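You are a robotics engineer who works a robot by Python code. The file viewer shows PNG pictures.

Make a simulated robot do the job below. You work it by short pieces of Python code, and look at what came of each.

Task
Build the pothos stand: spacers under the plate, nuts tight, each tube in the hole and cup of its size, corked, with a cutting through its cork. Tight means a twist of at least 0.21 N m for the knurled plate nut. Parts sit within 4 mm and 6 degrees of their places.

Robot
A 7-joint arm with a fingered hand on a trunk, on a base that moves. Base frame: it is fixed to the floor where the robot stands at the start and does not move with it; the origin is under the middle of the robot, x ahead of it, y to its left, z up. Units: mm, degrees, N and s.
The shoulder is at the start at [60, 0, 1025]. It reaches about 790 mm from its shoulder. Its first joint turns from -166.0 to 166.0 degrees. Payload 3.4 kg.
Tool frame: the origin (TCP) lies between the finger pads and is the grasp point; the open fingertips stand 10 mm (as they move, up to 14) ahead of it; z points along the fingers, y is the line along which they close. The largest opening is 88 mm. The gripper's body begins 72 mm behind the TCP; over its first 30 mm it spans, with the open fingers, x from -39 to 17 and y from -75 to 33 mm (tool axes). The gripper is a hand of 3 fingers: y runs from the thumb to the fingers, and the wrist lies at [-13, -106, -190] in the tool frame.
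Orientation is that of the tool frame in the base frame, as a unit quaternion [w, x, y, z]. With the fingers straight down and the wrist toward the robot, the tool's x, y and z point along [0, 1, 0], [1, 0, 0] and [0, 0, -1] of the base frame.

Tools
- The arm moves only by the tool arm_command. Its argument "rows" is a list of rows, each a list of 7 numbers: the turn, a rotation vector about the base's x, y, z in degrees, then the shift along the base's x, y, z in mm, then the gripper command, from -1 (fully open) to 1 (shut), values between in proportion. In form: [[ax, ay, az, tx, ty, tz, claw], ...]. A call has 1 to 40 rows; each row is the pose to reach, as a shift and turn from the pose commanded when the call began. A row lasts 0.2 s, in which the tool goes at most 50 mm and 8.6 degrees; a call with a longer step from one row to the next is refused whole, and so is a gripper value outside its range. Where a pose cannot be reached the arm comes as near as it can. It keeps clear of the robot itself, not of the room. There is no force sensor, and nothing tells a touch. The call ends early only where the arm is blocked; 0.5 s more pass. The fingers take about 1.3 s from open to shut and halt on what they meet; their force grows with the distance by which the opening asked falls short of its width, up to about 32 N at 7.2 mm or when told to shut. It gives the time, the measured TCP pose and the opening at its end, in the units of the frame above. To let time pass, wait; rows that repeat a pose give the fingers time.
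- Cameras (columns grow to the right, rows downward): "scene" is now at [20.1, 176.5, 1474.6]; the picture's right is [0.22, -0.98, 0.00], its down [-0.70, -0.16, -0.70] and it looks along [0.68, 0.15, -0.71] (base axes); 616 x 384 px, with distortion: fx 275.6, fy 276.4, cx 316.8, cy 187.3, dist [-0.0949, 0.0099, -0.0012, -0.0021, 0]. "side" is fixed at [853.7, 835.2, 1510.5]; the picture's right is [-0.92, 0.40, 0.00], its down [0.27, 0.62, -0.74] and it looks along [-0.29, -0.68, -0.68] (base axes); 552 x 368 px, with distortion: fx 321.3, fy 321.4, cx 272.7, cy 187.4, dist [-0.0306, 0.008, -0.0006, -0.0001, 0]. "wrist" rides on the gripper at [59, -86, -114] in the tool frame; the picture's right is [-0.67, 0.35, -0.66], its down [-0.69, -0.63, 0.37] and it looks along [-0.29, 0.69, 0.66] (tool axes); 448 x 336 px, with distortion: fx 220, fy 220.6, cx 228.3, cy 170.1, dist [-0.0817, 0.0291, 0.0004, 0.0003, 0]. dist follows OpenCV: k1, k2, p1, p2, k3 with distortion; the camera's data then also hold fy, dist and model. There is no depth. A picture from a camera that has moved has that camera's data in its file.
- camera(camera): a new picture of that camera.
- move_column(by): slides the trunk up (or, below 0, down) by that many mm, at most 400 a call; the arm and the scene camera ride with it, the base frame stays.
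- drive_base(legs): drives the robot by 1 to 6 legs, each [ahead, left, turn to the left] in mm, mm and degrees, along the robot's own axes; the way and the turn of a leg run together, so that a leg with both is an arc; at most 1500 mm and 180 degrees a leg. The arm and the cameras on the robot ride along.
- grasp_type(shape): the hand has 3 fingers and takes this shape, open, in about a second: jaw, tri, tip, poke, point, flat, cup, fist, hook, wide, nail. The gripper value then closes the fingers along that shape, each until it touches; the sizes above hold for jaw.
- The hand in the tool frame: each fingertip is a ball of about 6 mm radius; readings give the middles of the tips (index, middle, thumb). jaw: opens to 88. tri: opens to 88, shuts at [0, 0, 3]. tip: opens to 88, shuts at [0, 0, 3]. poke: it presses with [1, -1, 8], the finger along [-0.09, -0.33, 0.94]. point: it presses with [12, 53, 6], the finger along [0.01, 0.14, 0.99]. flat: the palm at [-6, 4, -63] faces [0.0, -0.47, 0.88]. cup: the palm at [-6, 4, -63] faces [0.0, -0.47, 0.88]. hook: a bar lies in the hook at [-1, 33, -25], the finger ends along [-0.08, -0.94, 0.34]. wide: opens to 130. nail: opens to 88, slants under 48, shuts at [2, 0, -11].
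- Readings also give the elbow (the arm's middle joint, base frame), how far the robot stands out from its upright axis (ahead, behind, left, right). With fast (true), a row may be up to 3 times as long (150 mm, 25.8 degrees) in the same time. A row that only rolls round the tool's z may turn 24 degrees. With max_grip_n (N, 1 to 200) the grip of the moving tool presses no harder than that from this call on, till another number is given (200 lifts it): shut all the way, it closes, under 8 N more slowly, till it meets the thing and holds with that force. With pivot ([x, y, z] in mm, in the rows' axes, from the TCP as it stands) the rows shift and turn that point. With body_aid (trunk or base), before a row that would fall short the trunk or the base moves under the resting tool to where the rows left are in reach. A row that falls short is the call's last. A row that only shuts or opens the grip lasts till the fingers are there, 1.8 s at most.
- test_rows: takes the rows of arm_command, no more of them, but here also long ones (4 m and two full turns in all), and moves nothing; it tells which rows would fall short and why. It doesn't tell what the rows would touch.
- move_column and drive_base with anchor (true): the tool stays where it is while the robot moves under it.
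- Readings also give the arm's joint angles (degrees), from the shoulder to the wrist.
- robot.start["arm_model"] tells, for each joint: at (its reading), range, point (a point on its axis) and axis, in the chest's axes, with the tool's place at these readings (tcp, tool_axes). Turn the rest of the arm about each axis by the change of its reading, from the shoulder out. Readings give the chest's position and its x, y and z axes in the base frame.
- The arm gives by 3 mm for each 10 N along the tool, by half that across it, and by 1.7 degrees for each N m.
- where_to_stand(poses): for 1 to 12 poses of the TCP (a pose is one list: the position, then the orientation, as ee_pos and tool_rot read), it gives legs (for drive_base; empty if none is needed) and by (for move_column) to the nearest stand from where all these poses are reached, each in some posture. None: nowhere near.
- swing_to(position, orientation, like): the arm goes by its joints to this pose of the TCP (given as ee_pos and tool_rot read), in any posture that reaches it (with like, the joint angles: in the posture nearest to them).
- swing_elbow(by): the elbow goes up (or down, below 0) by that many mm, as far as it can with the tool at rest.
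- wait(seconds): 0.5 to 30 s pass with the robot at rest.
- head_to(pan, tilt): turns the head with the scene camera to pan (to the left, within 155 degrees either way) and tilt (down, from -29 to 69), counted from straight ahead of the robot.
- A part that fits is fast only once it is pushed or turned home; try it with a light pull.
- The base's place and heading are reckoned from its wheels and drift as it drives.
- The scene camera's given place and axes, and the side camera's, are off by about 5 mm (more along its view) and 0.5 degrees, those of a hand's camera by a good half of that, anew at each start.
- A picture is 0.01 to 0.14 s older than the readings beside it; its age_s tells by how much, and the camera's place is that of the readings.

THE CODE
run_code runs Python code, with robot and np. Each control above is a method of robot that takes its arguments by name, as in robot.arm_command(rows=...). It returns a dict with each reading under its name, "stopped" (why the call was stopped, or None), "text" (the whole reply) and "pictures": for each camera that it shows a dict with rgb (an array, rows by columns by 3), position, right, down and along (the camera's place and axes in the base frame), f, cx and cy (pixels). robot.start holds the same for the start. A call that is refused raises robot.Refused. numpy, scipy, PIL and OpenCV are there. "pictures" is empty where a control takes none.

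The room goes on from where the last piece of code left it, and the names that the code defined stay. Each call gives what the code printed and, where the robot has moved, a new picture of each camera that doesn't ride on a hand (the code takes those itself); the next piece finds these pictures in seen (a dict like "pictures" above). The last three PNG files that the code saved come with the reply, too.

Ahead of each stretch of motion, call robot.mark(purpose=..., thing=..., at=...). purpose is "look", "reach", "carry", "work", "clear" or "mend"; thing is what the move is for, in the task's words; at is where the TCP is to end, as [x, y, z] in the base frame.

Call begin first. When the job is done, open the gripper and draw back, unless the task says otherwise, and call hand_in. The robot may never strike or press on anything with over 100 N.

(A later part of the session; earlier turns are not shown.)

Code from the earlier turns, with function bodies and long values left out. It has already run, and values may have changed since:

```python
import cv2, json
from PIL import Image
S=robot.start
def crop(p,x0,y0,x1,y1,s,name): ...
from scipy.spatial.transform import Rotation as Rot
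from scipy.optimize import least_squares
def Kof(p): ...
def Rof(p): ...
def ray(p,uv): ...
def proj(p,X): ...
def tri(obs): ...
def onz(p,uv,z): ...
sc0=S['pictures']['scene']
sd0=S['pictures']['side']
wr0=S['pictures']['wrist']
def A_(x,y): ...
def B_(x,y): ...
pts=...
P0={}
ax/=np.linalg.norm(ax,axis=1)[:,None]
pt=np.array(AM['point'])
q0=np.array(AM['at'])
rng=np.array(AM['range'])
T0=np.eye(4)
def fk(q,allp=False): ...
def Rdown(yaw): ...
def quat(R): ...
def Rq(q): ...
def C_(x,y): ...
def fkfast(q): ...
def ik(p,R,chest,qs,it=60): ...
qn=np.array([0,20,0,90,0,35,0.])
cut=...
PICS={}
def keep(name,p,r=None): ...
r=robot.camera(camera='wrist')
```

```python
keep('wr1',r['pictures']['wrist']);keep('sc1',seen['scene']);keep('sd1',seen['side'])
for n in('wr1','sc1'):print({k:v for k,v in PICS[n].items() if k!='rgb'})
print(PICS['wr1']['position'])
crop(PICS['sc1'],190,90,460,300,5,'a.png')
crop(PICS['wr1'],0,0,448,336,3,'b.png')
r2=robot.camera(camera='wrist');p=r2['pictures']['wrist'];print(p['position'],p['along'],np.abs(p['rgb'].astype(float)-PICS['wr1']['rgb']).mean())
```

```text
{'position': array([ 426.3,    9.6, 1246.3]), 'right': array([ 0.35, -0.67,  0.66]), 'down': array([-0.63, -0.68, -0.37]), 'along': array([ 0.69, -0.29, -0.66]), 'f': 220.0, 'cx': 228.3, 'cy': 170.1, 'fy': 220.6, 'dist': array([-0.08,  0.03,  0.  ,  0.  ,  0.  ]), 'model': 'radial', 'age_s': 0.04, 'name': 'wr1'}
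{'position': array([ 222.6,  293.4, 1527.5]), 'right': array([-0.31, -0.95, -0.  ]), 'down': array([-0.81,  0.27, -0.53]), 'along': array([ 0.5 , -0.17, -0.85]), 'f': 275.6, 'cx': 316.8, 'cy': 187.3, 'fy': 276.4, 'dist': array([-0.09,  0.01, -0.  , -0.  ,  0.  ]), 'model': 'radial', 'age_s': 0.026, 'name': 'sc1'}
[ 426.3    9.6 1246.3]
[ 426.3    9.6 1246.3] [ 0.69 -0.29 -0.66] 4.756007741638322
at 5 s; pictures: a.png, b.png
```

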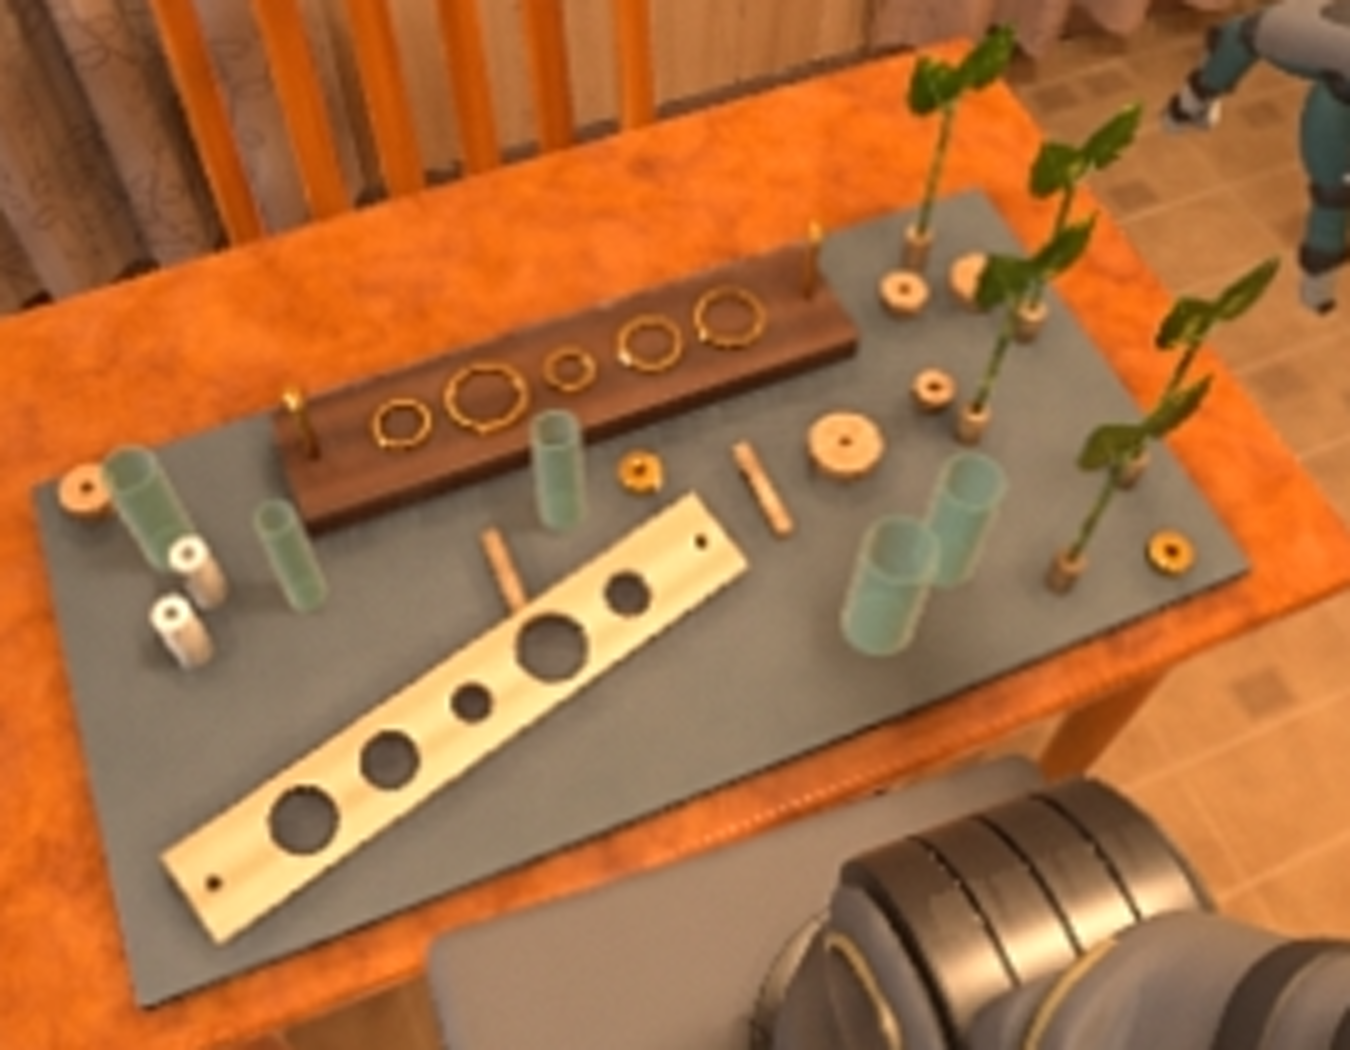

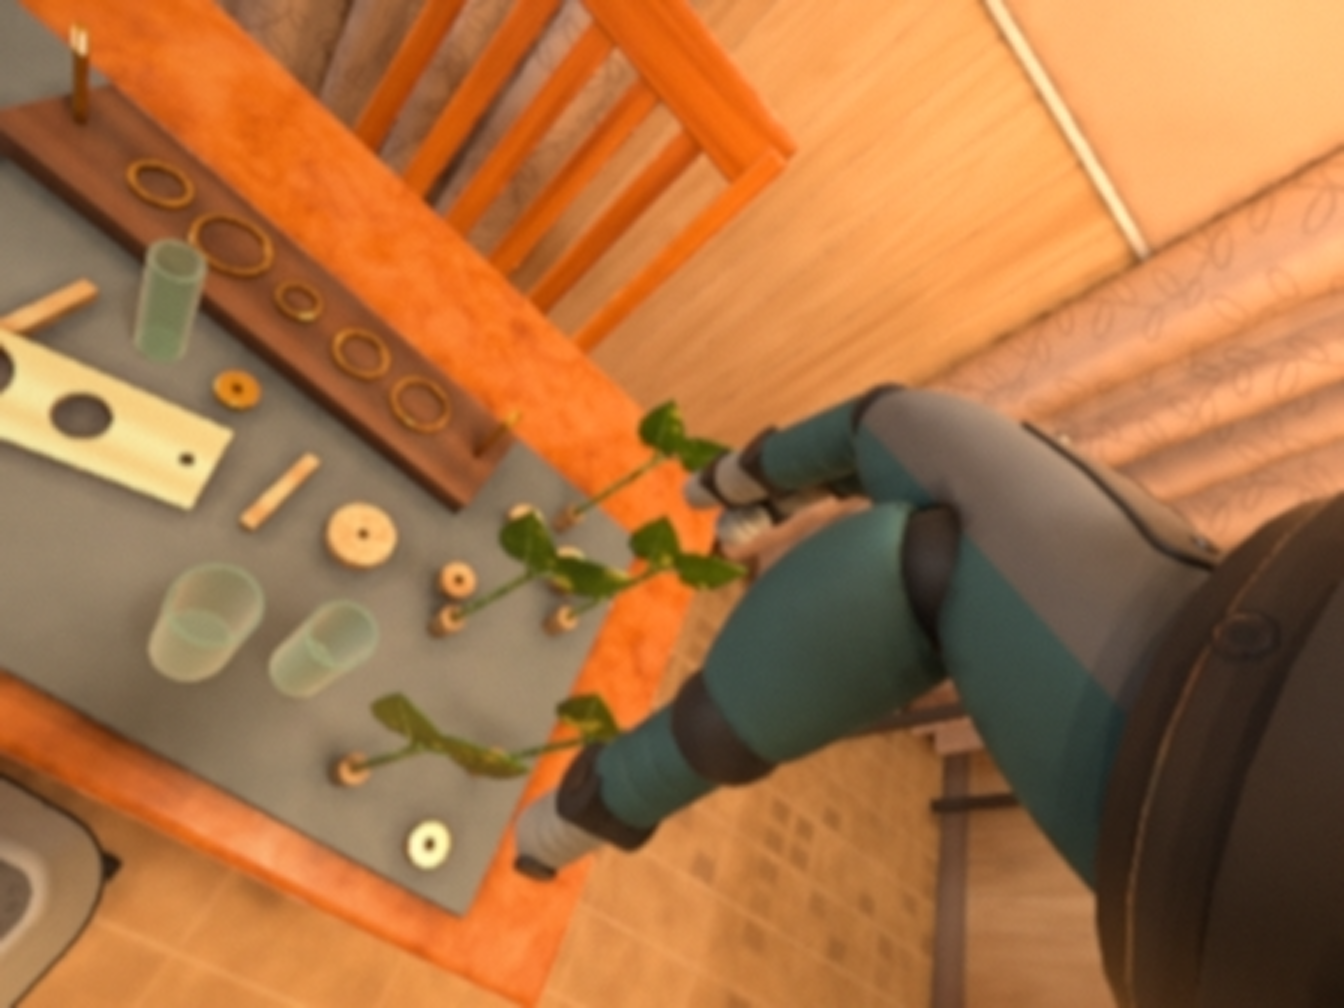

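```python
RD0=np.array([[0,1,0],[1,0,0],[0,0,-1.]])
def Rori(o):
    return Rot.from_euler('z',o[0],degrees=True).as_matrix()@RD0@Rot.from_euler('XY',[o[1],o[2]],degrees=True).as_matrix()
def ori_of(R,near=0):
    e=Rot.from_matrix(RD0.T@R).as_euler('ZXY',degrees=True);y=-e[0];y+=360*np.round((near-y)/360);return np.array([y,e[1],e[2]])
CMD=np.array([511.6,-49.6,1133.3,0.1,0,0,88.])   # x y z yaw a b opening
LAST=None
def gval(w): return float(np.clip(1-2*w/88,-1,1))
def rows_from(seq,c0):
    R0=Rori(c0[3:6]);out=[]
    for c in seq:
        rv=Rot.from_matrix(Rori(c[3:6])@R0.T).as_rotvec(degrees=True)
        out.append([float(v) for v in np.r_[rv,c[:3]-c0[:3],gval(c[6])]])
    return out
def W(p=None,yaw=None,a=None,b=None,w=None,v=200,om=38,z=None,d=None): return dict(p=p,yaw=yaw,a=a,b=b,w=w,v=v,om=om,z=z,d=d)
def plan(wps,c0=None,sm=0.5):
    c=(CMD if c0 is None else c0).copy();cs=[c.copy()];ts=[0]
    for w in wps:
        n=c.copy()
        if w['p'] is not None:n[:len(w['p'])]=w['p']
        if w['d'] is not None:n[:3]+=w['d']
        for i,k in((2,'z'),(3,'yaw'),(4,'a'),(5,'b'),(6,'w')):
            if w[k] is not None:n[i]=w[k]
        ang=np.linalg.norm(n[3:6]-c[3:6])
        t=max(np.linalg.norm(n[:3]-c[:3])/w['v'],ang/w['om'],abs(n[6]-c[6])/70,0.05)
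        ts.append(ts[-1]+t);cs.append(n);c=n
    cs=np.array(cs);T=ts[-1]+sm;N=int(np.ceil(T/0.2-1e-6));tt=np.arange(1,N+1)*T/N
    off=np.linspace(0,sm,21)
    return np.array([[np.interp(t-off,ts,cs[:,j]).mean() for j in range(7)] for t in tt])
def state(r):
    p=np.array(r['ee_pos']);o=ori_of(Rq(r['tool_rot']),CMD[3])
    print('pos',p,'err',p-CMD[:3],'ori',o,'w',r['grip_width'],'q',r['joint angles'],'stop',r['stopped'])
def run(seq,quiet=False,**kw):
    global CMD,LAST
    seq=np.array(seq);n=int(np.ceil(len(seq)/40))
    for ch in np.array_split(seq,n):
        r=robot.arm_command(rows=rows_from(ch,CMD),**kw);LAST=r
        CMD=ch[-1].copy()
        if r['stopped']:
            print('STOPPED',r['text']);state(r);raise RuntimeError('stopped')
    if not quiet:state(r)
    return r
def go(*wps,sm=0.5,quiet=False,**kw): return run(plan(wps,sm=sm),quiet,**kw)
def test(*wps,c0=None):
    seq=plan(wps,c0);st=max(1,int(np.ceil(len(seq)/39)));s=list(seq[::-1][::st][::-1])
    print(robot.test_rows(rows=rows_from(s,CMD))['text'])
def snap(name,cam='wrist',n=4):
    ps=[robot.camera(camera=cam)['pictures'][cam] for i in range(n+1)][1:]
    p=dict(ps[-1]);p['rgb']=np.clip(np.mean([q['rgb'].astype(float) for q in ps],0)+.5,0,255).astype(np.uint8);p['cam']=cam;p['cmd']=CMD.copy()
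    return keep(name,p,LAST)
def show(name,fn='a.png',box=None,s=3):
    p=PICS[name];h,w=p['rgb'].shape[:2];b=box or(0,0,w,h);crop(p,*b,s,fn)
for n in('wr1','sc1','sd1'):
    snap(n,{'w':'wrist','c':'scene','d':'side'}[n[0] if n[0]=='w' else n[1]],6)
test(W([580,130,1010],yaw=15,w=70),W([630,330,930],yaw=35,w=50),W([653,442,850],yaw=50,w=44),W(z=798))
robot.mark(purpose='reach',thing='spacer',at=[653,442,798])
r=go(W([580,130,1010],yaw=15,w=70));print(r['text']);snap('w2');show('w2','a.png')
r=go(W([630,330,930],yaw=35,w=50));snap('w3');show('w3','b.png')
```

```text
every row is in reach
fingertips at the last pose, as now bent (base frame): [[682.0, 483.0, 796.0], [694.0, 474.0, 795.0], [622.0, 404.0, 796.0]]
pos [ 581.4  128.4 1011.1] err [ 1.4 -1.6  1.1] ori [14.54 -0.11  0.23] w 69.4 q [-17.8, -23.9, -31.8, 145.1, 13.6, 23.4, -40.9] stop None
clock: 7.7
ee_pos: [581.4, 128.4, 1011.1]
tool_rot: [-0.001, 0.612, 0.791, 0.002]
grip_width: 69.4
shape: jaw
fingertips: [[4.5, 40.9, 5.1], [-9.4, 41.4, 3.5], [-0.3, -42.0, 2.5]]
joint angles: [-17.8, -23.9, -31.8, 145.1, 13.6, 23.4, -40.9]
elbow: [205.4, 114.4, 1345.8]
joints allow a turn about the tool's z of: [10.0, -200.0]
trunk travel left (down, up): [-568.0, 22.0]
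robot x, y, heading: [216.9, 154.9, 0.0]
stands out: [429.0, 268.0, 281.0, 281.0]
chest position: [215.4, 158.0, 1094.9]
chest axes: [[1.0, -0.0039, 0.0007], [0.0039, 1.0, -0.0004], [-0.0007, 0.0004, 1.0]]
head pan, tilt: [-18.0, 58.0]
pos [631.2 328.3 930.1] err [ 1.2 -1.7  0.1] ori [34.82  0.25 -0.26] w 51.7 q [-67.1, 14.0, -48.5, 132.8, 88.8, 17.6, -95.0] stop None
at 10 s; pictures: scene, side, a.png, b.png
```

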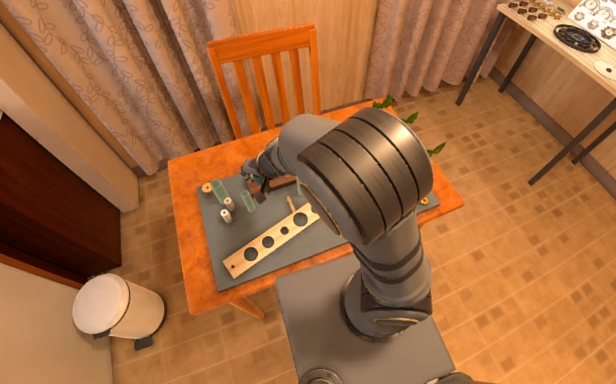

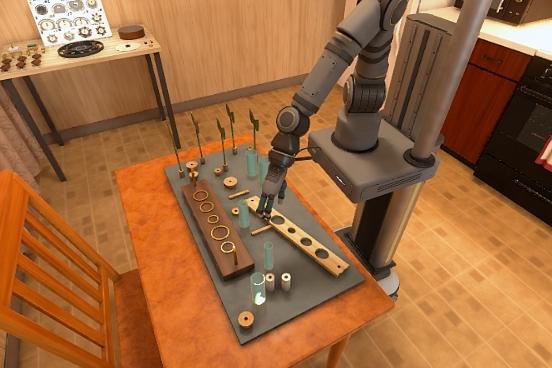

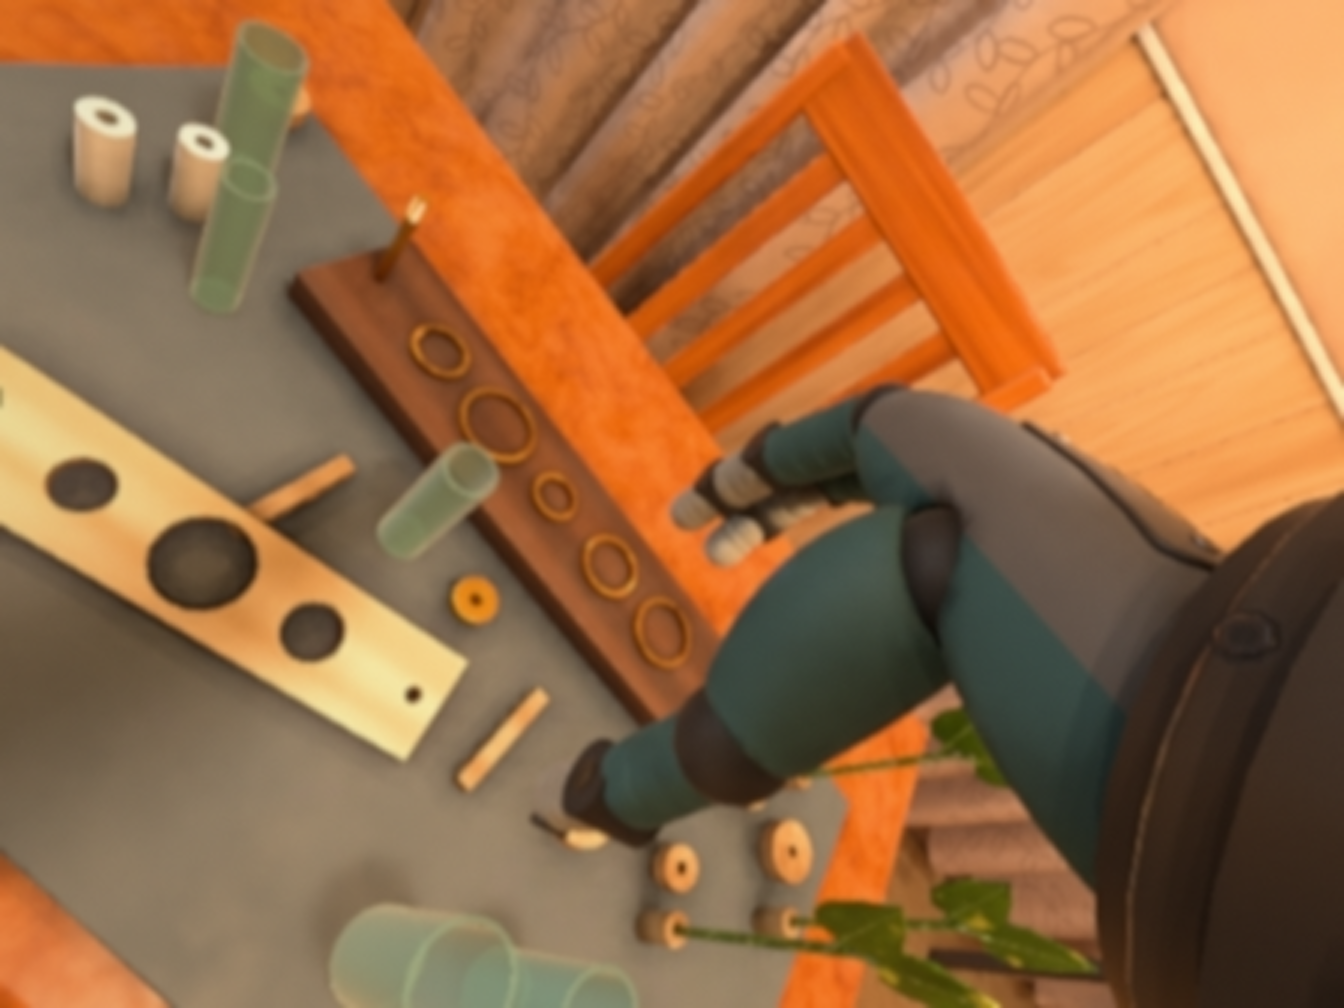

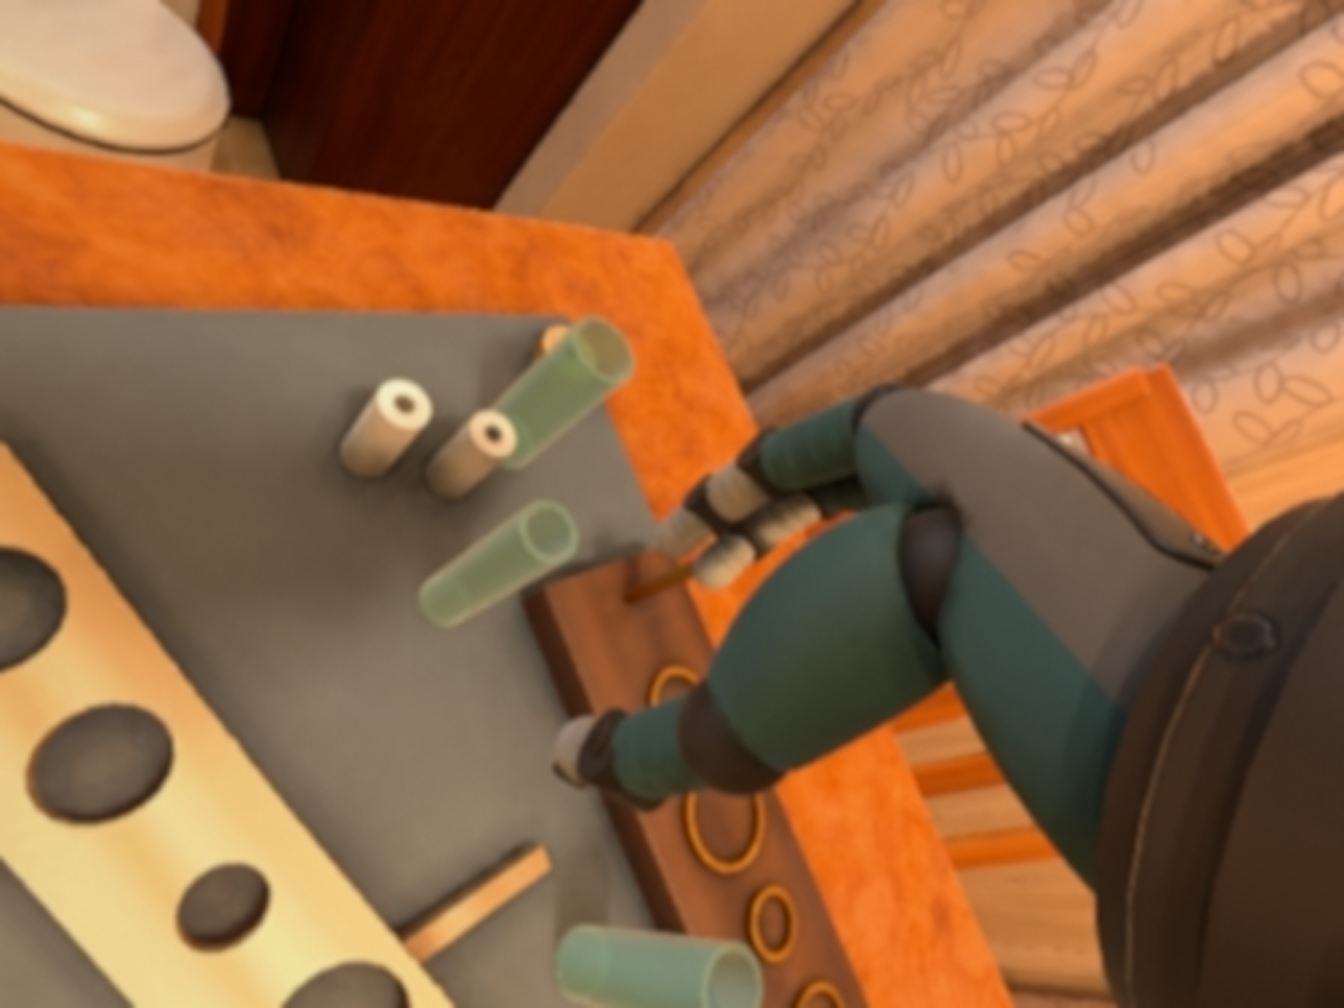

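```python
from scipy.ndimage import map_coordinates, gaussian_filter
from scipy.sparse import lil_matrix
def Z(s,x0=0,y0=0): return lambda x,y:(x0+(x+.5)/s-.5,y0+(y+.5)/s-.5)
Z3=Z(3)
OBS={}  # (pic,feature)->(u,v,sigma)
def add(pic,f,d,sig=0.6):
    for k,uv in d.items():OBS[(pic,k)]=(*f(*uv),sig)
use=['cup1','cup2','cup3','cup4','cup5','plL','plR','h1','h2','h3','h4','h5','spA','spB','nutA','nutB','corkFL','corkBig','corkS','corkM','corkL','tubeFL','tubeS','tubeM','tubeBig','tubeL','matNL','matFL','matNR']
add('sc0',A_,{k:pts[k][0] for k in use});add('sd1',B_,{k:pts[k][1] for k in use})
add('w2',Z3,dict(spA=(106,118),spB=(204,142),cup1=(439,351),cup2=(497,425),cup3=(554,497),cup4=(610,567),cup5=(662,632),h3=(82,484),h4=(202,563),h5=(312,631),plR=(413,694),nutA=(476,599),corkS=(682,868),corkL=(792,851),tubeM=(471,470),tubeS=(249,180),tubeFL=(272,50)))
add('w3',Z3,dict(spA=(404,404),spB=(493,434),tubeFL=(602,352),tubeS=(547,532),h2=(100,763),h3=(223,906),cup3=(773,923)))
add('wr1',Z3,dict(cup1=(160,184),cup2=(231,245),cup3=(298,301),cup4=(361,353),cup5=(420,404),h5=(81,415),plR=(187,459),nutA=(237,388),corkBig=(363,534),corkS=(458,579),nutB=(429,845),tubeM=(178,260),tubeBig=(213,603),tubeL=(342,633),matNR=(462,913)))
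add('wr0',Z3,dict(h5=(192,51),plR=(279,109),nutA=(317,76),nutB=(479,450),cup3=(369,18),cup4=(421,73),cup5=(474,126),matNR=(504,524)))
add('sc1',Z(5,190,90),dict(plL=(214,883),h1=(304,820),h2=(389,760),h3=(471,702),h4=(552,647),h5=(628,593),plR=(701,541),cup1=(402,423),cup2=(486,397),cup3=(570,370),cup4=(650,343),cup5=(729,317),nutA=(641,470),nutB=(1171,551),corkBig=(845,441),corkS=(933,386),corkM=(904,289),corkFL=(87,487),spA=(172,612),spB=(188,553),tubeFL=(130,469),tubeS=(274,519),tubeM=(556,431),tubeBig=(901,548),tubeL=(973,480),matNL=(141,1002),matNR=(1249,567),matFL=(33,488)))
PICS['sc0']['cam']='scene';PICS['wr0']['cam']='wrist';PICS['sd0']['cam']='side'
L={k:P0[k].copy() for k in use}
CAL={'wrist':np.zeros(6),'scene':np.zeros(6),'side':np.zeros(6),'pre':np.zeros(3)};DP={}
def rod(v): return cv2.Rodrigues(np.radians(np.asarray(v,float)))[0]
def campose(name,cal=None,dp=None):
    p=PICS[name];cal=CAL if cal is None else cal;d=DP.get(name,np.zeros(6)) if dp is None else dp
    if 'R0' not in p:p['R0']=Rof(p)
    R=p['R0'];t=np.array(p['position'],float);c=cal[p['cam']]
    t=t+R@c[:3];R=R@rod(c[3:])
    piv=np.array(p['ee_pos']) if p['cam']=='wrist' and 'ee_pos' in p else t
    Q=rod(d[3:]);R=Q@R;t=piv+Q@(t-piv)+d[:3]
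    if name in('sc0','wr0'):
        Q=rod([0,0,cal['pre'][2]]);R=Q@R;t=Q@t+np.r_[cal['pre'][:2],0]
    return R,t
def C(name,Rt=None):
    R,t=campose(name) if Rt is None else Rt;p=dict(PICS[name]);p.update(position=t,right=R[:,0],down=R[:,1],along=R[:,2]);return p
def projRt(p,R,t,X):
    c=(X-t)@R;x=c[:,0]/c[:,2];y=c[:,1]/c[:,2];k1,k2,p1,p2,k3=p['dist'];r2=x*x+y*y;f=1+k1*r2+k2*r2*r2
    return np.stack([p['f']*(x*f+2*p1*x*y+p2*(r2+2*x*x))+p['cx'],p['fy']*(y*f+p1*(r2+2*y*y)+2*p2*x*y)+p['cy']],1)
PRI={}  # feature-> list of extra constraints
def BA(verbose=True):
    pics=sorted({k[0] for k in OBS});fs=sorted({k[1] for k in OBS});fi={f:i for i,f in enumerate(fs)}
    ob={n:[(k[1],v) for k,v in OBS.items() if k[0]==n] for n in pics}
    idx={n:np.array([fi[f] for f,v in ob[n]]) for n in pics};uv={n:np.array([v for f,v in ob[n]]) for n in pics}
    x0=np.r_[CAL['wrist'],CAL['scene'],CAL['side'],CAL['pre'],np.concatenate([DP.get(n,np.zeros(6)) for n in pics]),np.concatenate([L[f] for f in fs])]
    np_=21+6*len(pics)
    sig=np.r_[[3]*3,[.3]*3,[5]*3,[.5]*3,[10]*3,[.7]*3,[6,6,.5],np.concatenate([{'wrist':[.5]*3+[.15]*3,'scene':[1]*3+[.15]*3,'side':[.01]*3+[.002]*3}[PICS[n]['cam']] for n in pics])]
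    L0=np.array([L[f] for f in fs])
    def un(x): return dict(wrist=x[:6],scene=x[6:12],side=x[12:18],pre=x[18:21]),x[21:np_].reshape(-1,6),x[np_:].reshape(-1,3)
    def f(x,det=False):
        cal,dp,X=un(x);res=[];D={}
        for i,n in enumerate(pics):
            R,t=campose(n,cal,dp[i]);e=projRt(PICS[n],R,t,X[idx[n]])-uv[n][:,:2];D[n]=e
            e=e/uv[n][:,2:];nr=np.linalg.norm(e,axis=1,keepdims=True)+1e-9;res.append((e*np.sqrt(np.log1p((nr/2.5)**2))*2.5/nr).ravel())
        if det:return D
        ex=[]
        for grp,s in SAMEZ:
            g=[fi[k] for k in grp if k in fi]
            if len(g)>1:ex.append((X[g,2]-X[g,2].mean())/s)
        return np.concatenate(res+[x[:np_]/sig,((X-L0)/30).ravel()]+ex)
    r=least_squares(f,x0,method='lm',max_nfev=40*len(x0))
    cal,dp,X=un(r.x)
    for k in cal:CAL[k]=cal[k].copy()
    for i,n in enumerate(pics):DP[n]=dp[i].copy()
    for k in fs:L[k]=X[fi[k]].copy()
    if verbose:
        sd=np.sqrt(np.diag(np.linalg.inv(r.jac.T@r.jac)))
        print(CAL,'sd wrist',sd[:6]);D=f(r.x,True)
        for n in pics:print(n,DP[n],'rms',np.sqrt((D[n]**2).mean()).round(2),[(ob[n][i][0],D[n][i].round(1).tolist()) for i in range(len(D[n])) if np.linalg.norm(D[n][i])>0.8])
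        if verbose>1:
            for k in fs:print(k,L[k],sd[np_:].reshape(-1,3)[fi[k]])
SAMEZ=[(['cup1','cup2','cup3','cup4','cup5'],.2),(['tubeFL','tubeS','tubeM','tubeBig','tubeL'],.3),(['spA','spB'],.2),(['nutA','nutB'],.2),(['corkFL','corkBig','corkS','corkM','corkL'],.3),(['matNL','matFL','matNR'],.3)]
BA(2)
```

```text
{'wrist': array([ 1.35,  1.51, -0.66, -0.2 ,  0.07,  0.06]), 'scene': array([-3.3 ,  0.75,  3.03, -0.13, -0.43, -0.18]), 'side': array([-1.23,  3.33,  2.04,  0.19,  0.04,  0.03]), 'pre': array([-0.29,  1.23, -0.01])} sd wrist [2.17 2.01 2.2  0.2  0.2  0.16]
sc0 [ 0.15  0.07 -0.2   0.02  0.02  0.  ] rms 0.16 []
sc1 [-0.04  0.12  0.11  0.01 -0.    0.04] rms 0.15 []
sd1 [ 0.  0. -0. -0.  0. -0.] rms 0.22 [('matNR', [-0.9, 0.1])]
w2 [ 0.23  0.1   0.01  0.05 -0.08 -0.01] rms 0.16 []
w3 [-0.17 -0.1  -0.05 -0.    0.05 -0.01] rms 0.15 []
wr0 [-0.04 -0.01 -0.11 -0.08  0.1   0.02] rms 0.26 []
wr1 [-0.04 -0.09  0.18 -0.02 -0.05 -0.06] rms 0.18 []
corkBig [658.49  17.5  780.89] [2.96 2.64 3.04]
corkFL [775.56 494.97 780.93] [3.21 2.82 3.04]
corkL [ 758.39 -128.09  780.91] [3.6  3.43 3.04]
corkM [764.78 -71.06 780.88] [3.62 3.31 3.04]
corkS [681.   -56.71 780.91] [3.08 2.85 3.04]
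cup1 [753.2  289.43 792.14] [2.99 2.49 2.9 ]
cup2 [757.   231.56 792.15] [3.03 2.51 2.9 ]
cup3 [761.79 173.85 792.17] [3.04 2.53 2.9 ]
cup4 [765.99 115.96 792.16] [3.15 2.63 2.9 ]
cup5 [770.45  57.96 792.14] [3.23 2.74 2.9 ]
h1 [518.32 401.96 775.49] [2.46 2.24 3.49]
h2 [538.86 347.89 775.68] [2.17 2.   3.42]
h3 [559.62 293.65 775.01] [2.25 2.01 3.1 ]
h4 [578.97 238.97 775.32] [2.45 2.14 3.4 ]
h5 [600.05 184.94 774.65] [2.54 2.2  3.16]
matFL [803.59 536.81 757.06] [3.38 2.97 3.16]
matNL [449.5  510.84 757.  ] [2.38 2.33 3.16]
matNR [ 500.84 -203.99  757.03] [2.98 3.04 3.16]
nutA [683.91 149.76 772.45] [2.89 2.41 3.11]
nutB [ 522.13 -152.4   772.45] [2.86 2.85 3.11]
plL [498.09 457.06 774.85] [2.43 2.26 3.48]
plR [620.71 129.45 775.17] [2.66 2.3  3.18]
spA [651.34 448.02 810.76] [2.57 2.34 2.87]
spB [688.11 432.96 810.76] [2.73 2.39 2.87]
tubeBig [538.35  43.73 855.32] [2.41 2.29 2.7 ]
tubeFL [725.3  449.66 855.28] [2.89 2.49 2.7 ]
tubeL [567.32 -14.19 855.27] [2.59 2.45 2.7 ]
tubeM [675.64 204.64 855.28] [2.67 2.3  2.7 ]
tubeS [666.83 373.46 855.26] [2.6  2.23 2.7 ]
at 10 s; pictures: none, as the robot has not moved
```

```python
def tcp(name):
    p=PICS[name];d=DP.get(name,np.zeros(6)) if p['cam']=='wrist' else np.zeros(6)
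    return rod(d[3:])@Rq(p['tool_rot']),np.array(p['ee_pos'])+d[:3]
def circ(c,r,n=48,R=np.eye(3)):
    t=np.linspace(0,2*np.pi,n+1);return np.asarray(c,float)+r*(np.outer(np.cos(t),R[:,0])+np.outer(np.sin(t),R[:,1]))
def sph(name,c,r):
    d=c-C(name)['position'];d/=np.linalg.norm(d);a=np.cross(d,[0,0,1.]);a/=np.linalg.norm(a);return circ(c,r,R=np.array([a,np.cross(d,a),d]).T)
def tips(name):
    R,t=tcp(name);return [t+R@np.array(f) for f in PICS[name]['fingertips']]
def view(name,center=None,half=40,s=None,curves=(),fn=None,gam=1.0,size=700):
    p=C(name);h,w=p['rgb'].shape[:2]
    c=np.array(center,float)
    if len(c)==3:c=proj(p,c)[0]
    x0=int(round(c[0]))-half;y0=int(round(c[1]))-half;s=s or max(1,size//(2*half))
    im=cv2.copyMakeBorder(p['rgb'],300,300,300,300,cv2.BORDER_CONSTANT)[y0+300:y0+300+2*half,x0+300:x0+300+2*half]
    im=cv2.resize(im,None,fx=s,fy=s,interpolation=cv2.INTER_CUBIC)
    if gam!=1:im=(255*(im/255.)**gam).astype(np.uint8)
    cols=[(0,255,255),(255,0,255),(0,0,255),(255,255,255),(0,255,0)]
    for i,cv_ in enumerate(curves):
        cv_=np.atleast_2d(cv_);u=proj(p,cv_) if cv_.shape[1]==3 else cv_;u=(u-[x0,y0]+.5)*s-.5
        if len(u)==1:cv2.drawMarker(im,tuple(np.round(u[0]).astype(int).tolist()),cols[i%5],cv2.MARKER_CROSS,10,1)
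        else:cv2.polylines(im,[np.round(u*16).astype(np.int32)],False,cols[i%5],1,cv2.LINE_AA,4)
    cv2.putText(im,f'{name} x0={x0} y0={y0} s={s}',(4,14),0,.5,(255,255,255),1)
    if fn:Image.fromarray(im).save(fn)
    return im
def tile(ims,fn,cols=2):
    h=max(i.shape[0] for i in ims);w=max(i.shape[1] for i in ims);rws=int(np.ceil(len(ims)/cols));o=np.zeros((h*rws,w*cols,3),np.uint8)
    for k,i in enumerate(ims):o[k//cols*h:k//cols*h+i.shape[0],k%cols*w:k%cols*w+i.shape[1]]=i
    Image.fromarray(o).save(fn)
snap('sd3','side');snap('sc3','scene')
tile([view(n,tcp(n)[1],70,curves=[sph(n,t,6) for t in tips(n)],gam=.8) for n in('wr1','w3')]+[view(n,tcp(n)[1]+[0,0,30],35,curves=[sph(n,t,6) for t in tips(n)],gam=.7) for n in('sd3','sc1')],'a.png')
print(PICS['w3']['fingertips'])
```

```text
Traceback (most recent call last):
  File "code10", line 32, in <module>
    tile([view(n,tcp(n)[1],70,curves=[sph(n,t,6) for t in tips(n)],gam=.8) for n in('wr1','w3')]+[view(n,tcp(n)[1]+[0,0,30],35,curves=[sph(n,t,6) for t in tips(n)],gam=.7) for n in('sd3','sc1')],'a.png')
                 ~~~^^^
  File "code10", line 4, in tcp
    return rod(d[3:])@Rq(p['tool_rot']),np.array(p['ee_pos'])+d[:3]
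                         ~^^^^^^^^^^^^
KeyError: 'tool_rot'
at 10 s; pictures: none, as the robot has not moved
```

```python
for n in('wr1','sc1','sd1'):PICS[n].update(ee_pos=[511.3,-49.5,1133.6],tool_rot=[0.001,0.708,0.706,0.001],fingertips=S['fingertips'])
tile([view(n,tcp(n)[1],70,curves=[sph(n,t,6) for t in tips(n)],gam=.8) for n in('wr1','w3')]+[view(n,tcp(n)[1]+[0,0,30],35,curves=[sph(n,t,6) for t in tips(n)],gam=.7) for n in('sd3','sc1')],'a.png')
print(PICS['w3']['fingertips'])
for n in('wr0','wr1','w2','w3'):
    p=PICS[n];R=Rq(p['tool_rot']);print(n,R.T@(p['position']-p['ee_pos']),Rot.from_matrix(R.T@Rof(p)).as_rotvec(degrees=True))
```

```text
[[5.8, 30.6, 4.3], [-8.8, 30.4, 3.1], [-0.3, -32.2, 3.0]]
wr0 [  59.54  -84.9  -116.34] [-41.64  46.77 130.91]
wr1 [  58.86  -84.85 -112.94] [-41.47  46.76 130.78]
w2 [  59.85  -86.55 -114.23] [-41.76  46.85 130.81]
w3 [  58.22  -84.62 -115.2 ] [-41.52  47.   130.85]
at 10 s; pictures: a.png
```

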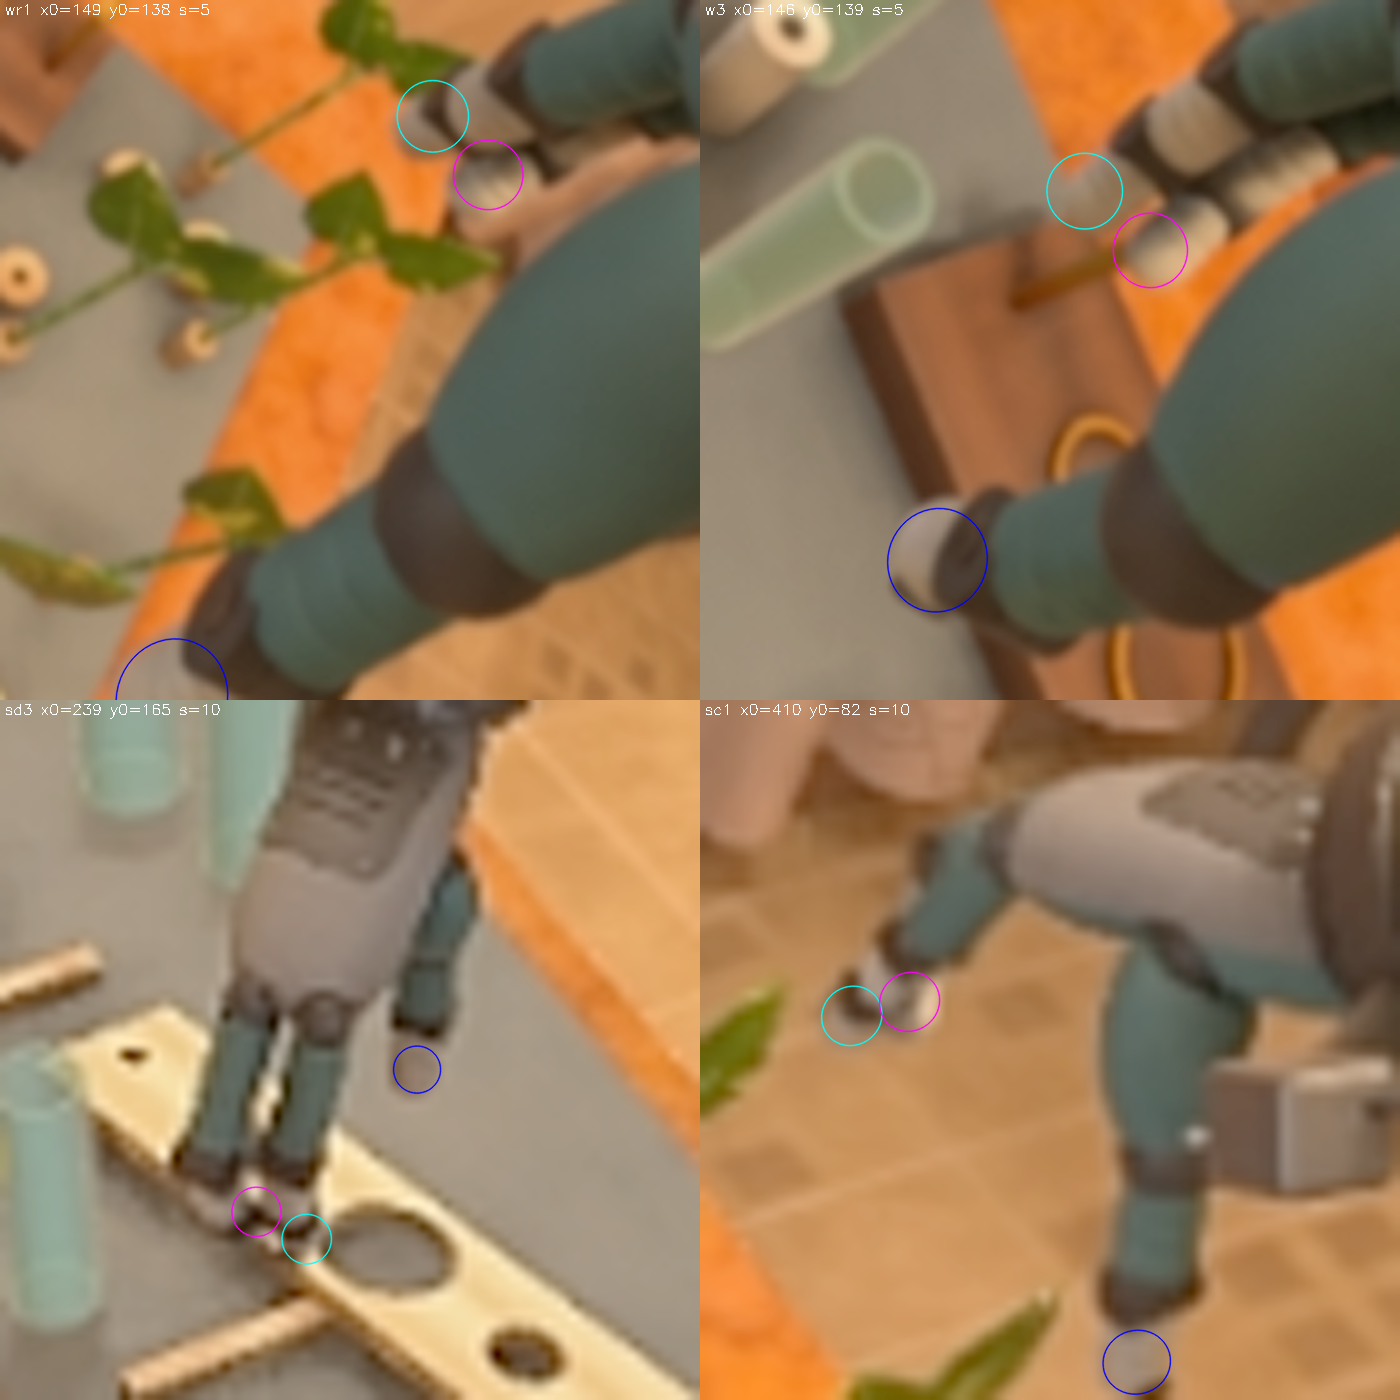

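```python
MR=rod([-41.6,46.85,130.84]);Mt=np.array([59.,-85.6,-114.3])
def tcp0(name):
    p=PICS[name]
    if 'T0' not in p:
        R1=Rq(p['tool_rot']);t1=np.array(p['ee_pos'])
        if p['cam']=='wrist':
            R2=Rof(p)@MR.T;R1=Rot.from_matrix([R1,R2]).mean().as_matrix();t2=p['position']-R1@Mt;t1=.6*t1+.4*t2
        p['T0']=(R1,t1)
    return p['T0']
def tcp(name,dp=None):
    R,t=tcp0(name)
    if PICS[name]['cam']!='wrist':return R,t
    d=DP.get(name,np.zeros(6)) if dp is None else dp
    return rod(d[3:])@R,t+d[:3]
def mount(cal=None):
    c=(CAL if cal is None else cal)['wrist'];return MR@rod(c[3:]),Mt+c[:3]
def campose(name,cal=None,dp=None):
    p=PICS[name];cal=CAL if cal is None else cal;d=DP.get(name,np.zeros(6)) if dp is None else dp
    if p['cam']=='wrist':
        Rt,tt=tcp(name,d);Rm,tm=mount(cal);R=Rt@Rm;t=tt+Rt@tm
    else:
        if 'R0' not in p:p['R0']=Rof(p)
        R=p['R0'];t=np.array(p['position'],float);c=cal[p['cam']]
        t=t+R@c[:3];R=R@rod(c[3:]);R=rod(d[3:])@R;t=t+d[:3]
    if name in('sc0','wr0'):
        Q=rod([0,0,cal['pre'][2]]);R=Q@R;t=Q@t+np.r_[cal['pre'][:2],0]
    return R,t
def rays(p,uv):
    n=cv2.undistortPointsIter(np.asarray(uv,float).reshape(-1,1,2),Kof(p),np.array(p['dist'],float),None,None,(3,50,1e-9))[:,0]
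    d=np.c_[n,np.ones(len(n))]@Rof(p).T;return d/np.linalg.norm(d,axis=1)[:,None]
def samp(p,uv):
    if 'F' not in p:p['F']=p['rgb'].astype(np.float32)
    return np.stack([map_coordinates(p['F'][...,k],[uv[:,1],uv[:,0]],order=3,mode='nearest') for k in range(3)],-1)
def fitc(name,c,r,mode='any',srch=3.,arc=None,fixr=False,Rn=np.eye(3),wts=(.33,.33,.33),mask=None):
    """circle in plane through c; mode dark (inside darker), bright, ridge, any. srch in px"""
    p=C(name);c=np.array(c,float);th=np.radians(np.arange(0,360,5.) if arc is None else np.arange(arc[0],arc[1],4.))
    dirs=np.outer(np.cos(th),Rn[:,0])+np.outer(np.sin(th),Rn[:,1]);tan=-np.outer(np.sin(th),Rn[:,0])+np.outer(np.cos(th),Rn[:,1])
    h,w=p['rgb'].shape[:2];x=np.zeros(3)
    for it,sr in enumerate((srch,min(srch,2.),1.5)):
        cc=c+Rn[:,:2]@x[:2];X=cc+(r+x[2])*dirs;u=proj(p,X);t=proj(p,X+tan*.1)-u;t/=np.linalg.norm(t,axis=1)[:,None];n=np.c_[t[:,1],-t[:,0]]
        g=((proj(p,X+dirs*.1)-u)*n).sum(1)/.1;n*=np.sign(g)[:,None];g=np.abs(g)
        ss=np.arange(-sr-1.5,sr+1.51,.25);I=samp(p,(u[:,None]+ss[None,:,None]*n[:,None]).reshape(-1,2)).reshape(len(u),len(ss),3)
        G=I@np.array(wts);k=6
        if mode=='ridge':E=2*G[:,k:-k]-G[:,:-2*k]-G[:,2*k:]
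        elif mode=='any':E=np.linalg.norm(I[:,k+2:-k+2]-I[:,k-2:-k-2],axis=2)
        else:E=(G[:,k+2:-k+2]-G[:,k-2:-k-2])*(1 if mode=='dark' else -1)
        s2=ss[k:-k];ok=(u[:,0]>2)&(u[:,0]<w-3)&(u[:,1]>2)&(u[:,1]<h-3)
        if mask is not None:ok&=mask(u)
        J=np.c_[np.cos(th),np.sin(th),np.ones(len(th))*(0 if fixr else 1)]*g[:,None]
        if it==0:
            m=sr/g.mean();gr=np.linspace(-m,m,15);best=(-1e9,0);En=np.sqrt(np.clip(E,0,None))*ok[:,None]
            D=np.array([[a,b,e] for a in gr for b in gr for e in([0] if fixr else np.linspace(-1,1,5)*min(m,1.5))])
            ii=np.round((D@J.T-s2[0])/.25).astype(int);sc=(En[np.arange(len(th))[None],np.clip(ii,0,len(s2)-1)]*((ii>=0)&(ii<len(s2)))).sum(1)
            x=x+D[sc.argmax()];continue
        i=E[:,1:-1].argmax(1)+1;a=np.arange(len(th));e0,e1,e2=E[a,i-1],E[a,i],E[a,i+1]
        ok&=(e1>=e0)&(e1>=e2)&(e1>0);s=s2[i]+.25*.5*(e0-e2)/(e0-2*e1+e2-1e-9)
        wt=np.clip(e1/np.median(e1[ok]),0,1)*ok;dx=np.zeros(3)
        for _ in range(15):
            ww=wt/(1+((s-J@dx)/.3)**2);dx=np.linalg.solve((J.T*ww)@J+1e-3*np.eye(3),(J.T*ww)@np.where(ok,s,0))
        x=x+dx;rs=np.abs(s-J@dx);inl=ok&(rs<.4)
    cc=c+Rn[:,:2]@x[:2]
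    return dict(c=cc,r=r+x[2],uv=proj(p,cc)[0],inl=inl.mean(),pts=(u+s[:,None]*n)[inl],curve=circ(cc,r+x[2],R=Rn))
CAL['wrist'][:]=0;DP.clear();BA(0)
RAD=dict(cup1=16,cup2=25,cup3=13,cup4=19,cup5=22,h1=21,h2=18,h3=12,h4=24,h5=15,spA=11,spB=11,nutA=14,nutB=14,corkBig=24,corkL=21,corkFL=18,corkM=15,corkS=13,tubeBig=22,tubeL=19,tubeFL=16,tubeM=13,tubeS=11)
MODE=lambda k:'ridge' if k[:3] in('cup','tub') else 'dark' if k[0]=='h' else 'any' if k[:3]=='nut' else 'bright'
for k in RAD:
    o=[]
    for n in('sc0','sc1','sd1','wr1','w2','w3'):
        if (n,k) in OBS:
            c=onz(C(n),OBS[(n,k)][:2],L[k][2]);f=fitc(n,c,RAD[k],MODE(k),srch=2);o.append(f"{n} r{f['r']:.1f} i{f['inl']:.2f} d{np.round(f['uv']-OBS[(n,k)][:2],1)}")
            if f['inl']>.7 and np.linalg.norm(f['uv']-OBS[(n,k)][:2])<1 and not(k[:3]=='nut'):OBS[(n,k)]=(*f['uv'],.25)
    print(k,' | '.join(o))
BA(2)
```

```text
cup1 sc0 r17.1 i1.00 d[ 0.  -0.6] | sc1 r16.8 i0.96 d[-0.2 -0.2] | sd1 r17.1 i1.00 d[ 0.1 -0.5] | wr1 r16.9 i1.00 d[ 0.4 -0.6] | w2 r17.0 i1.00 d[ 0.8 -0.5]
cup2 sc0 r24.7 i0.88 d[-0.1 -0.6] | sc1 r24.4 i1.00 d[-0.1 -0.5] | sd1 r24.4 i1.00 d[ 0.  -0.3] | wr1 r24.6 i0.83 d[ 0.6 -0.8] | w2 r24.6 i0.92 d[ 0.9 -0.6]
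cup3 sc0 r14.9 i0.90 d[ 0.2 -0.4] | sc1 r14.5 i1.00 d[-0.2 -0.4] | sd1 r14.5 i1.00 d[-0.  -0.2] | wr1 r14.6 i1.00 d[ 0.5 -0.7] | w2 r14.6 i1.00 d[ 0.7 -0.6] | w3 r14.5 i1.00 d[ 0.4 -0.1]
cup4 sc0 r19.7 i0.86 d[ 0.  -0.4] | sc1 r19.6 i1.00 d[-0.1 -0.2] | sd1 r19.7 i0.96 d[ 0.  -0.5] | wr1 r19.2 i1.00 d[ 0.2 -0.3] | w2 r19.5 i1.00 d[ 0.4 -0.8]
cup5 sc0 r22.2 i1.00 d[ 0.1 -0.3] | sc1 r21.9 i0.90 d[-0.  -0.3] | sd1 r22.1 i1.00 d[ 0.1 -0.5] | wr1 r22.1 i1.00 d[ 0.5 -0.5] | w2 r22.1 i1.00 d[ 0.8 -0.3]
h1 sc0 r20.7 i0.75 d[ 0. -0.] | sc1 r20.3 i0.99 d[-0.1 -0.1] | sd1 r17.9 i0.60 d[-0.3  0. ]
h2 sc0 r17.8 i0.96 d[0.  0.2] | sc1 r17.7 i0.97 d[ 0.1 -0.1] | sd1 r15.4 i0.76 d[0.3 0.3] | w3 r17.2 i1.00 d[ 1.5 -0.4]
h3 sc0 r12.3 i0.97 d[-0.   0.2] | sc1 r12.4 i1.00 d[0.  0.1] | sd1 r10.9 i0.92 d[-0.   0.1] | w2 r12.4 i0.88 d[0.1 0.1] | w3 r12.3 i1.00 d[ 0.4 -0.1]
h4 sc0 r23.1 i0.69 d[-0.2  0.2] | sc1 r22.7 i1.00 d[-0.1 -0. ] | sd1 r20.2 i0.44 d[-0.   0.1] | w2 r22.3 i0.78 d[ 0.7 -0.3]
h5 sc0 r15.2 i0.96 d[0.  0.3] | sc1 r14.8 i0.93 d[-0.1  0.1] | sd1 r13.6 i0.67 d[-0.1 -0.1] | wr1 r14.8 i0.85 d[0.2 0.2] | w2 r14.8 i0.94 d[0.1 0.2]
spA sc0 r11.3 i1.00 d[-0.3 -0. ] | sc1 r11.5 i0.86 d[-0.3  0.2] | sd1 r11.1 i1.00 d[0.1 0.1] | w2 r11.3 i0.99 d[ 0.1 -0.5] | w3 r11.3 i0.93 d[ 0.1 -0.1]
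spB sc0 r11.7 i1.00 d[-0.   0.2] | sc1 r11.8 i0.93 d[-0.1  0.2] | sd1 r11.2 i0.92 d[-0.1 -0.1] | w2 r11.3 i1.00 d[ 0.1 -0.2] | w3 r11.2 i1.00 d[ 0.1 -0.4]
nutA sc0 r14.3 i1.00 d[-0.1  0.2] | sc1 r13.7 i0.88 d[-0.2  0. ] | sd1 r12.3 i0.69 d[-0.1  0.1] | wr1 r14.3 i1.00 d[0.1 0.1] | w2 r14.1 i1.00 d[-0.2 -0. ]
nutB sc0 r13.4 i1.00 d[-0.2  0.3] | sc1 r13.4 i1.00 d[-0.1 -0. ] | sd1 r9.2 i0.79 d[ 1.3 -0.7] | wr1 r13.8 i1.00 d[-0.  -0.3]
corkBig sc0 r23.3 i1.00 d[-0.1  0. ] | sc1 r23.2 i1.00 d[0.  0.1] | sd1 r23.3 i1.00 d[ 0.  -0.3] | wr1 r23.4 i1.00 d[-0.2 -0.2]
corkL sc0 r20.6 i0.97 d[ 0.  -0.3] | sd1 r20.7 i1.00 d[-0.   0.1] | w2 r20.8 i1.00 d[ 0.  -0.1]
corkFL sc0 r17.7 i0.78 d[-0.   0.1] | sc1 r18.0 i0.93 d[-0.2  0. ] | sd1 r18.0 i1.00 d[-0.1  0. ]
corkM sc0 r15.6 i1.00 d[-0.  -0.1] | sc1 r15.6 i1.00 d[0.  0.1] | sd1 r15.7 i0.97 d[-0.2 -0.4]
corkS sc0 r13.1 i1.00 d[-0.  -0.1] | sc1 r12.5 i0.97 d[0.2 0.1] | sd1 r12.2 i1.00 d[-0.1 -0.2] | wr1 r13.3 i1.00 d[0.2 0.1] | w2 r13.2 i1.00 d[-0.3 -0.2]
tubeBig sc0 r20.0 i0.93 d[-0.3  0.3] | sc1 r20.4 i0.88 d[-0.2  0.2] | sd1 r21.3 i0.76 d[-0.  0.] | wr1 r20.5 i0.82 d[0.8 0.2]
tubeL sc0 r17.6 i1.00 d[-0.1  0.3] | sc1 r17.8 i0.86 d[-0.3  0.1] | sd1 r18.0 i0.94 d[-0.  -0.3] | wr1 r17.8 i0.67 d[0.2 0.2]
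tubeFL sc0 r16.2 i0.79 d[-0.5 -0.1] | sc1 r16.4 i0.78 d[-1.1  0.2] | sd1 r15.3 i1.00 d[-0.3  0.2] | w2 r15.6 i0.93 d[ 0.6 -1. ] | w3 r15.7 i0.96 d[ 0.9 -1.1]
tubeM sc0 r12.5 i1.00 d[-0.2  0.5] | sc1 r12.9 i0.96 d[-0.4 -0.1] | sd1 r14.2 i0.75 d[ 0.5 -0.1] | wr1 r13.0 i0.85 d[-0.4  0.1] | w2 r13.0 i0.79 d[-0.2 -0.1]
tubeS sc0 r10.1 i1.00 d[-0.4 -0.1] | sc1 r10.2 i0.97 d[-0.1 -0.1] | sd1 r10.3 i1.00 d[ 0.2 -0. ] | w2 r10.6 i0.82 d[-0.1 -0.3] | w3 r10.6 i0.96 d[ 0.7 -0.2]
{'wrist': array([-1.26, -1.12, -0.75, -0.12,  0.16, -0.06]), 'scene': array([-1.26,  0.15,  2.99, -0.17, -0.57, -0.26]), 'side': array([-1.47,  3.78,  1.75,  0.2 ,  0.03, -0.08]), 'pre': array([ 0.69,  0.52, -0.  ])} sd wrist [1.87 1.89 2.29 0.17 0.17 0.14]
sc0 [ 0.28  0.05 -0.16  0.02  0.05  0.01] rms 0.14 []
sc1 [-0.16  0.12  0.12 -0.01 -0.03  0.04] rms 0.12 []
sd1 [ 0.  0. -0. -0.  0.  0.] rms 0.19 [('matNR', [-0.9, 0.0])]
w2 [ 0.1   0.08 -0.2   0.03 -0.   -0.01] rms 0.17 []
w3 [-0.05 -0.03  0.18 -0.01 -0.04 -0.01] rms 0.25 [('tubeFL', [0.5, -0.7])]
wr0 [-0.07 -0.01 -0.04 -0.03  0.02  0.03] rms 0.27 []
wr1 [-0.02 -0.08  0.09 -0.    0.01 -0.03] rms 0.18 [('cup2', [0.4, -0.8])]
corkBig [658.92  17.88 781.08] [2.64 2.35 2.73]
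corkFL [775.64 495.6  781.15] [2.84 2.55 2.73]
corkL [ 759.59 -127.44  781.09] [3.19 2.9  2.75]
corkM [765.78 -71.04 781.03] [3.15 2.81 2.74]
corkS [681.83 -56.5  781.07] [2.81 2.52 2.74]
cup1 [753.73 289.75 793.86] [2.72 2.34 2.69]
cup2 [757.59 232.07 793.85] [2.77 2.38 2.69]
cup3 [762.31 174.21 793.88] [2.79 2.39 2.69]
cup4 [766.55 116.52 793.87] [2.85 2.46 2.7 ]
cup5 [771.15  58.5  793.87] [2.93 2.53 2.7 ]
h1 [518.51 401.76 775.39] [2.16 1.91 3.06]
h2 [538.75 347.68 774.9 ] [2.05 1.87 2.78]
h3 [559.71 293.45 774.56] [2.11 1.88 2.71]
h4 [579.82 239.   775.  ] [2.26 1.97 3.06]
h5 [600.38 184.94 773.91] [2.35 2.03 2.86]
matFL [803.44 537.38 757.28] [3.15 2.85 2.96]
matNL [449.27 510.44 757.22] [2.2  2.16 2.96]
matNR [ 501.78 -204.18  757.27] [2.82 2.71 2.96]
nutA [684.11 150.   772.82] [2.72 2.3  2.92]
nutB [ 522.9  -152.51  772.82] [2.72 2.57 2.93]
plL [498.03 456.76 774.65] [2.27 2.12 3.27]
plR [621.02 129.57 775.33] [2.52 2.18 3.01]
spA [651.14 448.55 810.56] [2.37 2.17 2.61]
spB [687.93 433.42 810.56] [2.49 2.24 2.61]
tubeBig [538.95  43.23 855.28] [2.21 2.06 2.55]
tubeFL [725.86 450.77 855.12] [2.64 2.36 2.55]
tubeL [567.79 -14.15 855.19] [2.4  2.24 2.55]
tubeM [675.41 205.27 855.26] [2.45 2.16 2.55]
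tubeS [666.87 373.87 855.27] [2.39 2.12 2.54]
at 10 s; pictures: none, as the robot has not moved
```

```python
CMD[:3]+=[1.2,-1.5,0.5];CMD[3]-=0.25
def tool2(p,o,off): return np.array(p,float)-Rori(o)@np.array(off,float)
g=tool2([*L['spA'][:2],797],[52,0,0],[-1.3,0,0]);print(g)
robot.mark(purpose='reach',thing='spacer',at=g.tolist())
go(W([g[0]-2,g[1]-8,890],yaw=52,w=44),W([g[0],g[1],835],v=150))
snap('w4');show('w4','a.png')
for k in('spA','spB','tubeFL','tubeS'):
    f=fitc('w4',L[k],RAD[k],MODE(k),srch=4);print(k,f['c']-L[k],f['r'],f['inl'])
```

```text
[650.11 449.35 797.  ]
pos [651.4 450.7 835. ] err [1.29 1.35 0.  ] ori [51.93 -0.11  0.04] w 43.6 q [-62.4, 45.5, -34.2, 110.2, 110.5, 29.8, -110.2] stop None
spA [0.21 1.25 0.  ] 11.074011977581806 0.75
spB [0.45 1.01 0.  ] 11.108128366829616 0.5
tubeFL [-5.61 -2.57  0.  ] 14.428475223737316 0.375
tubeS [1.05 1.14 0.  ] 10.464750779431663 0.3055555555555556
at 13 s; pictures: scene, side, a.png
```

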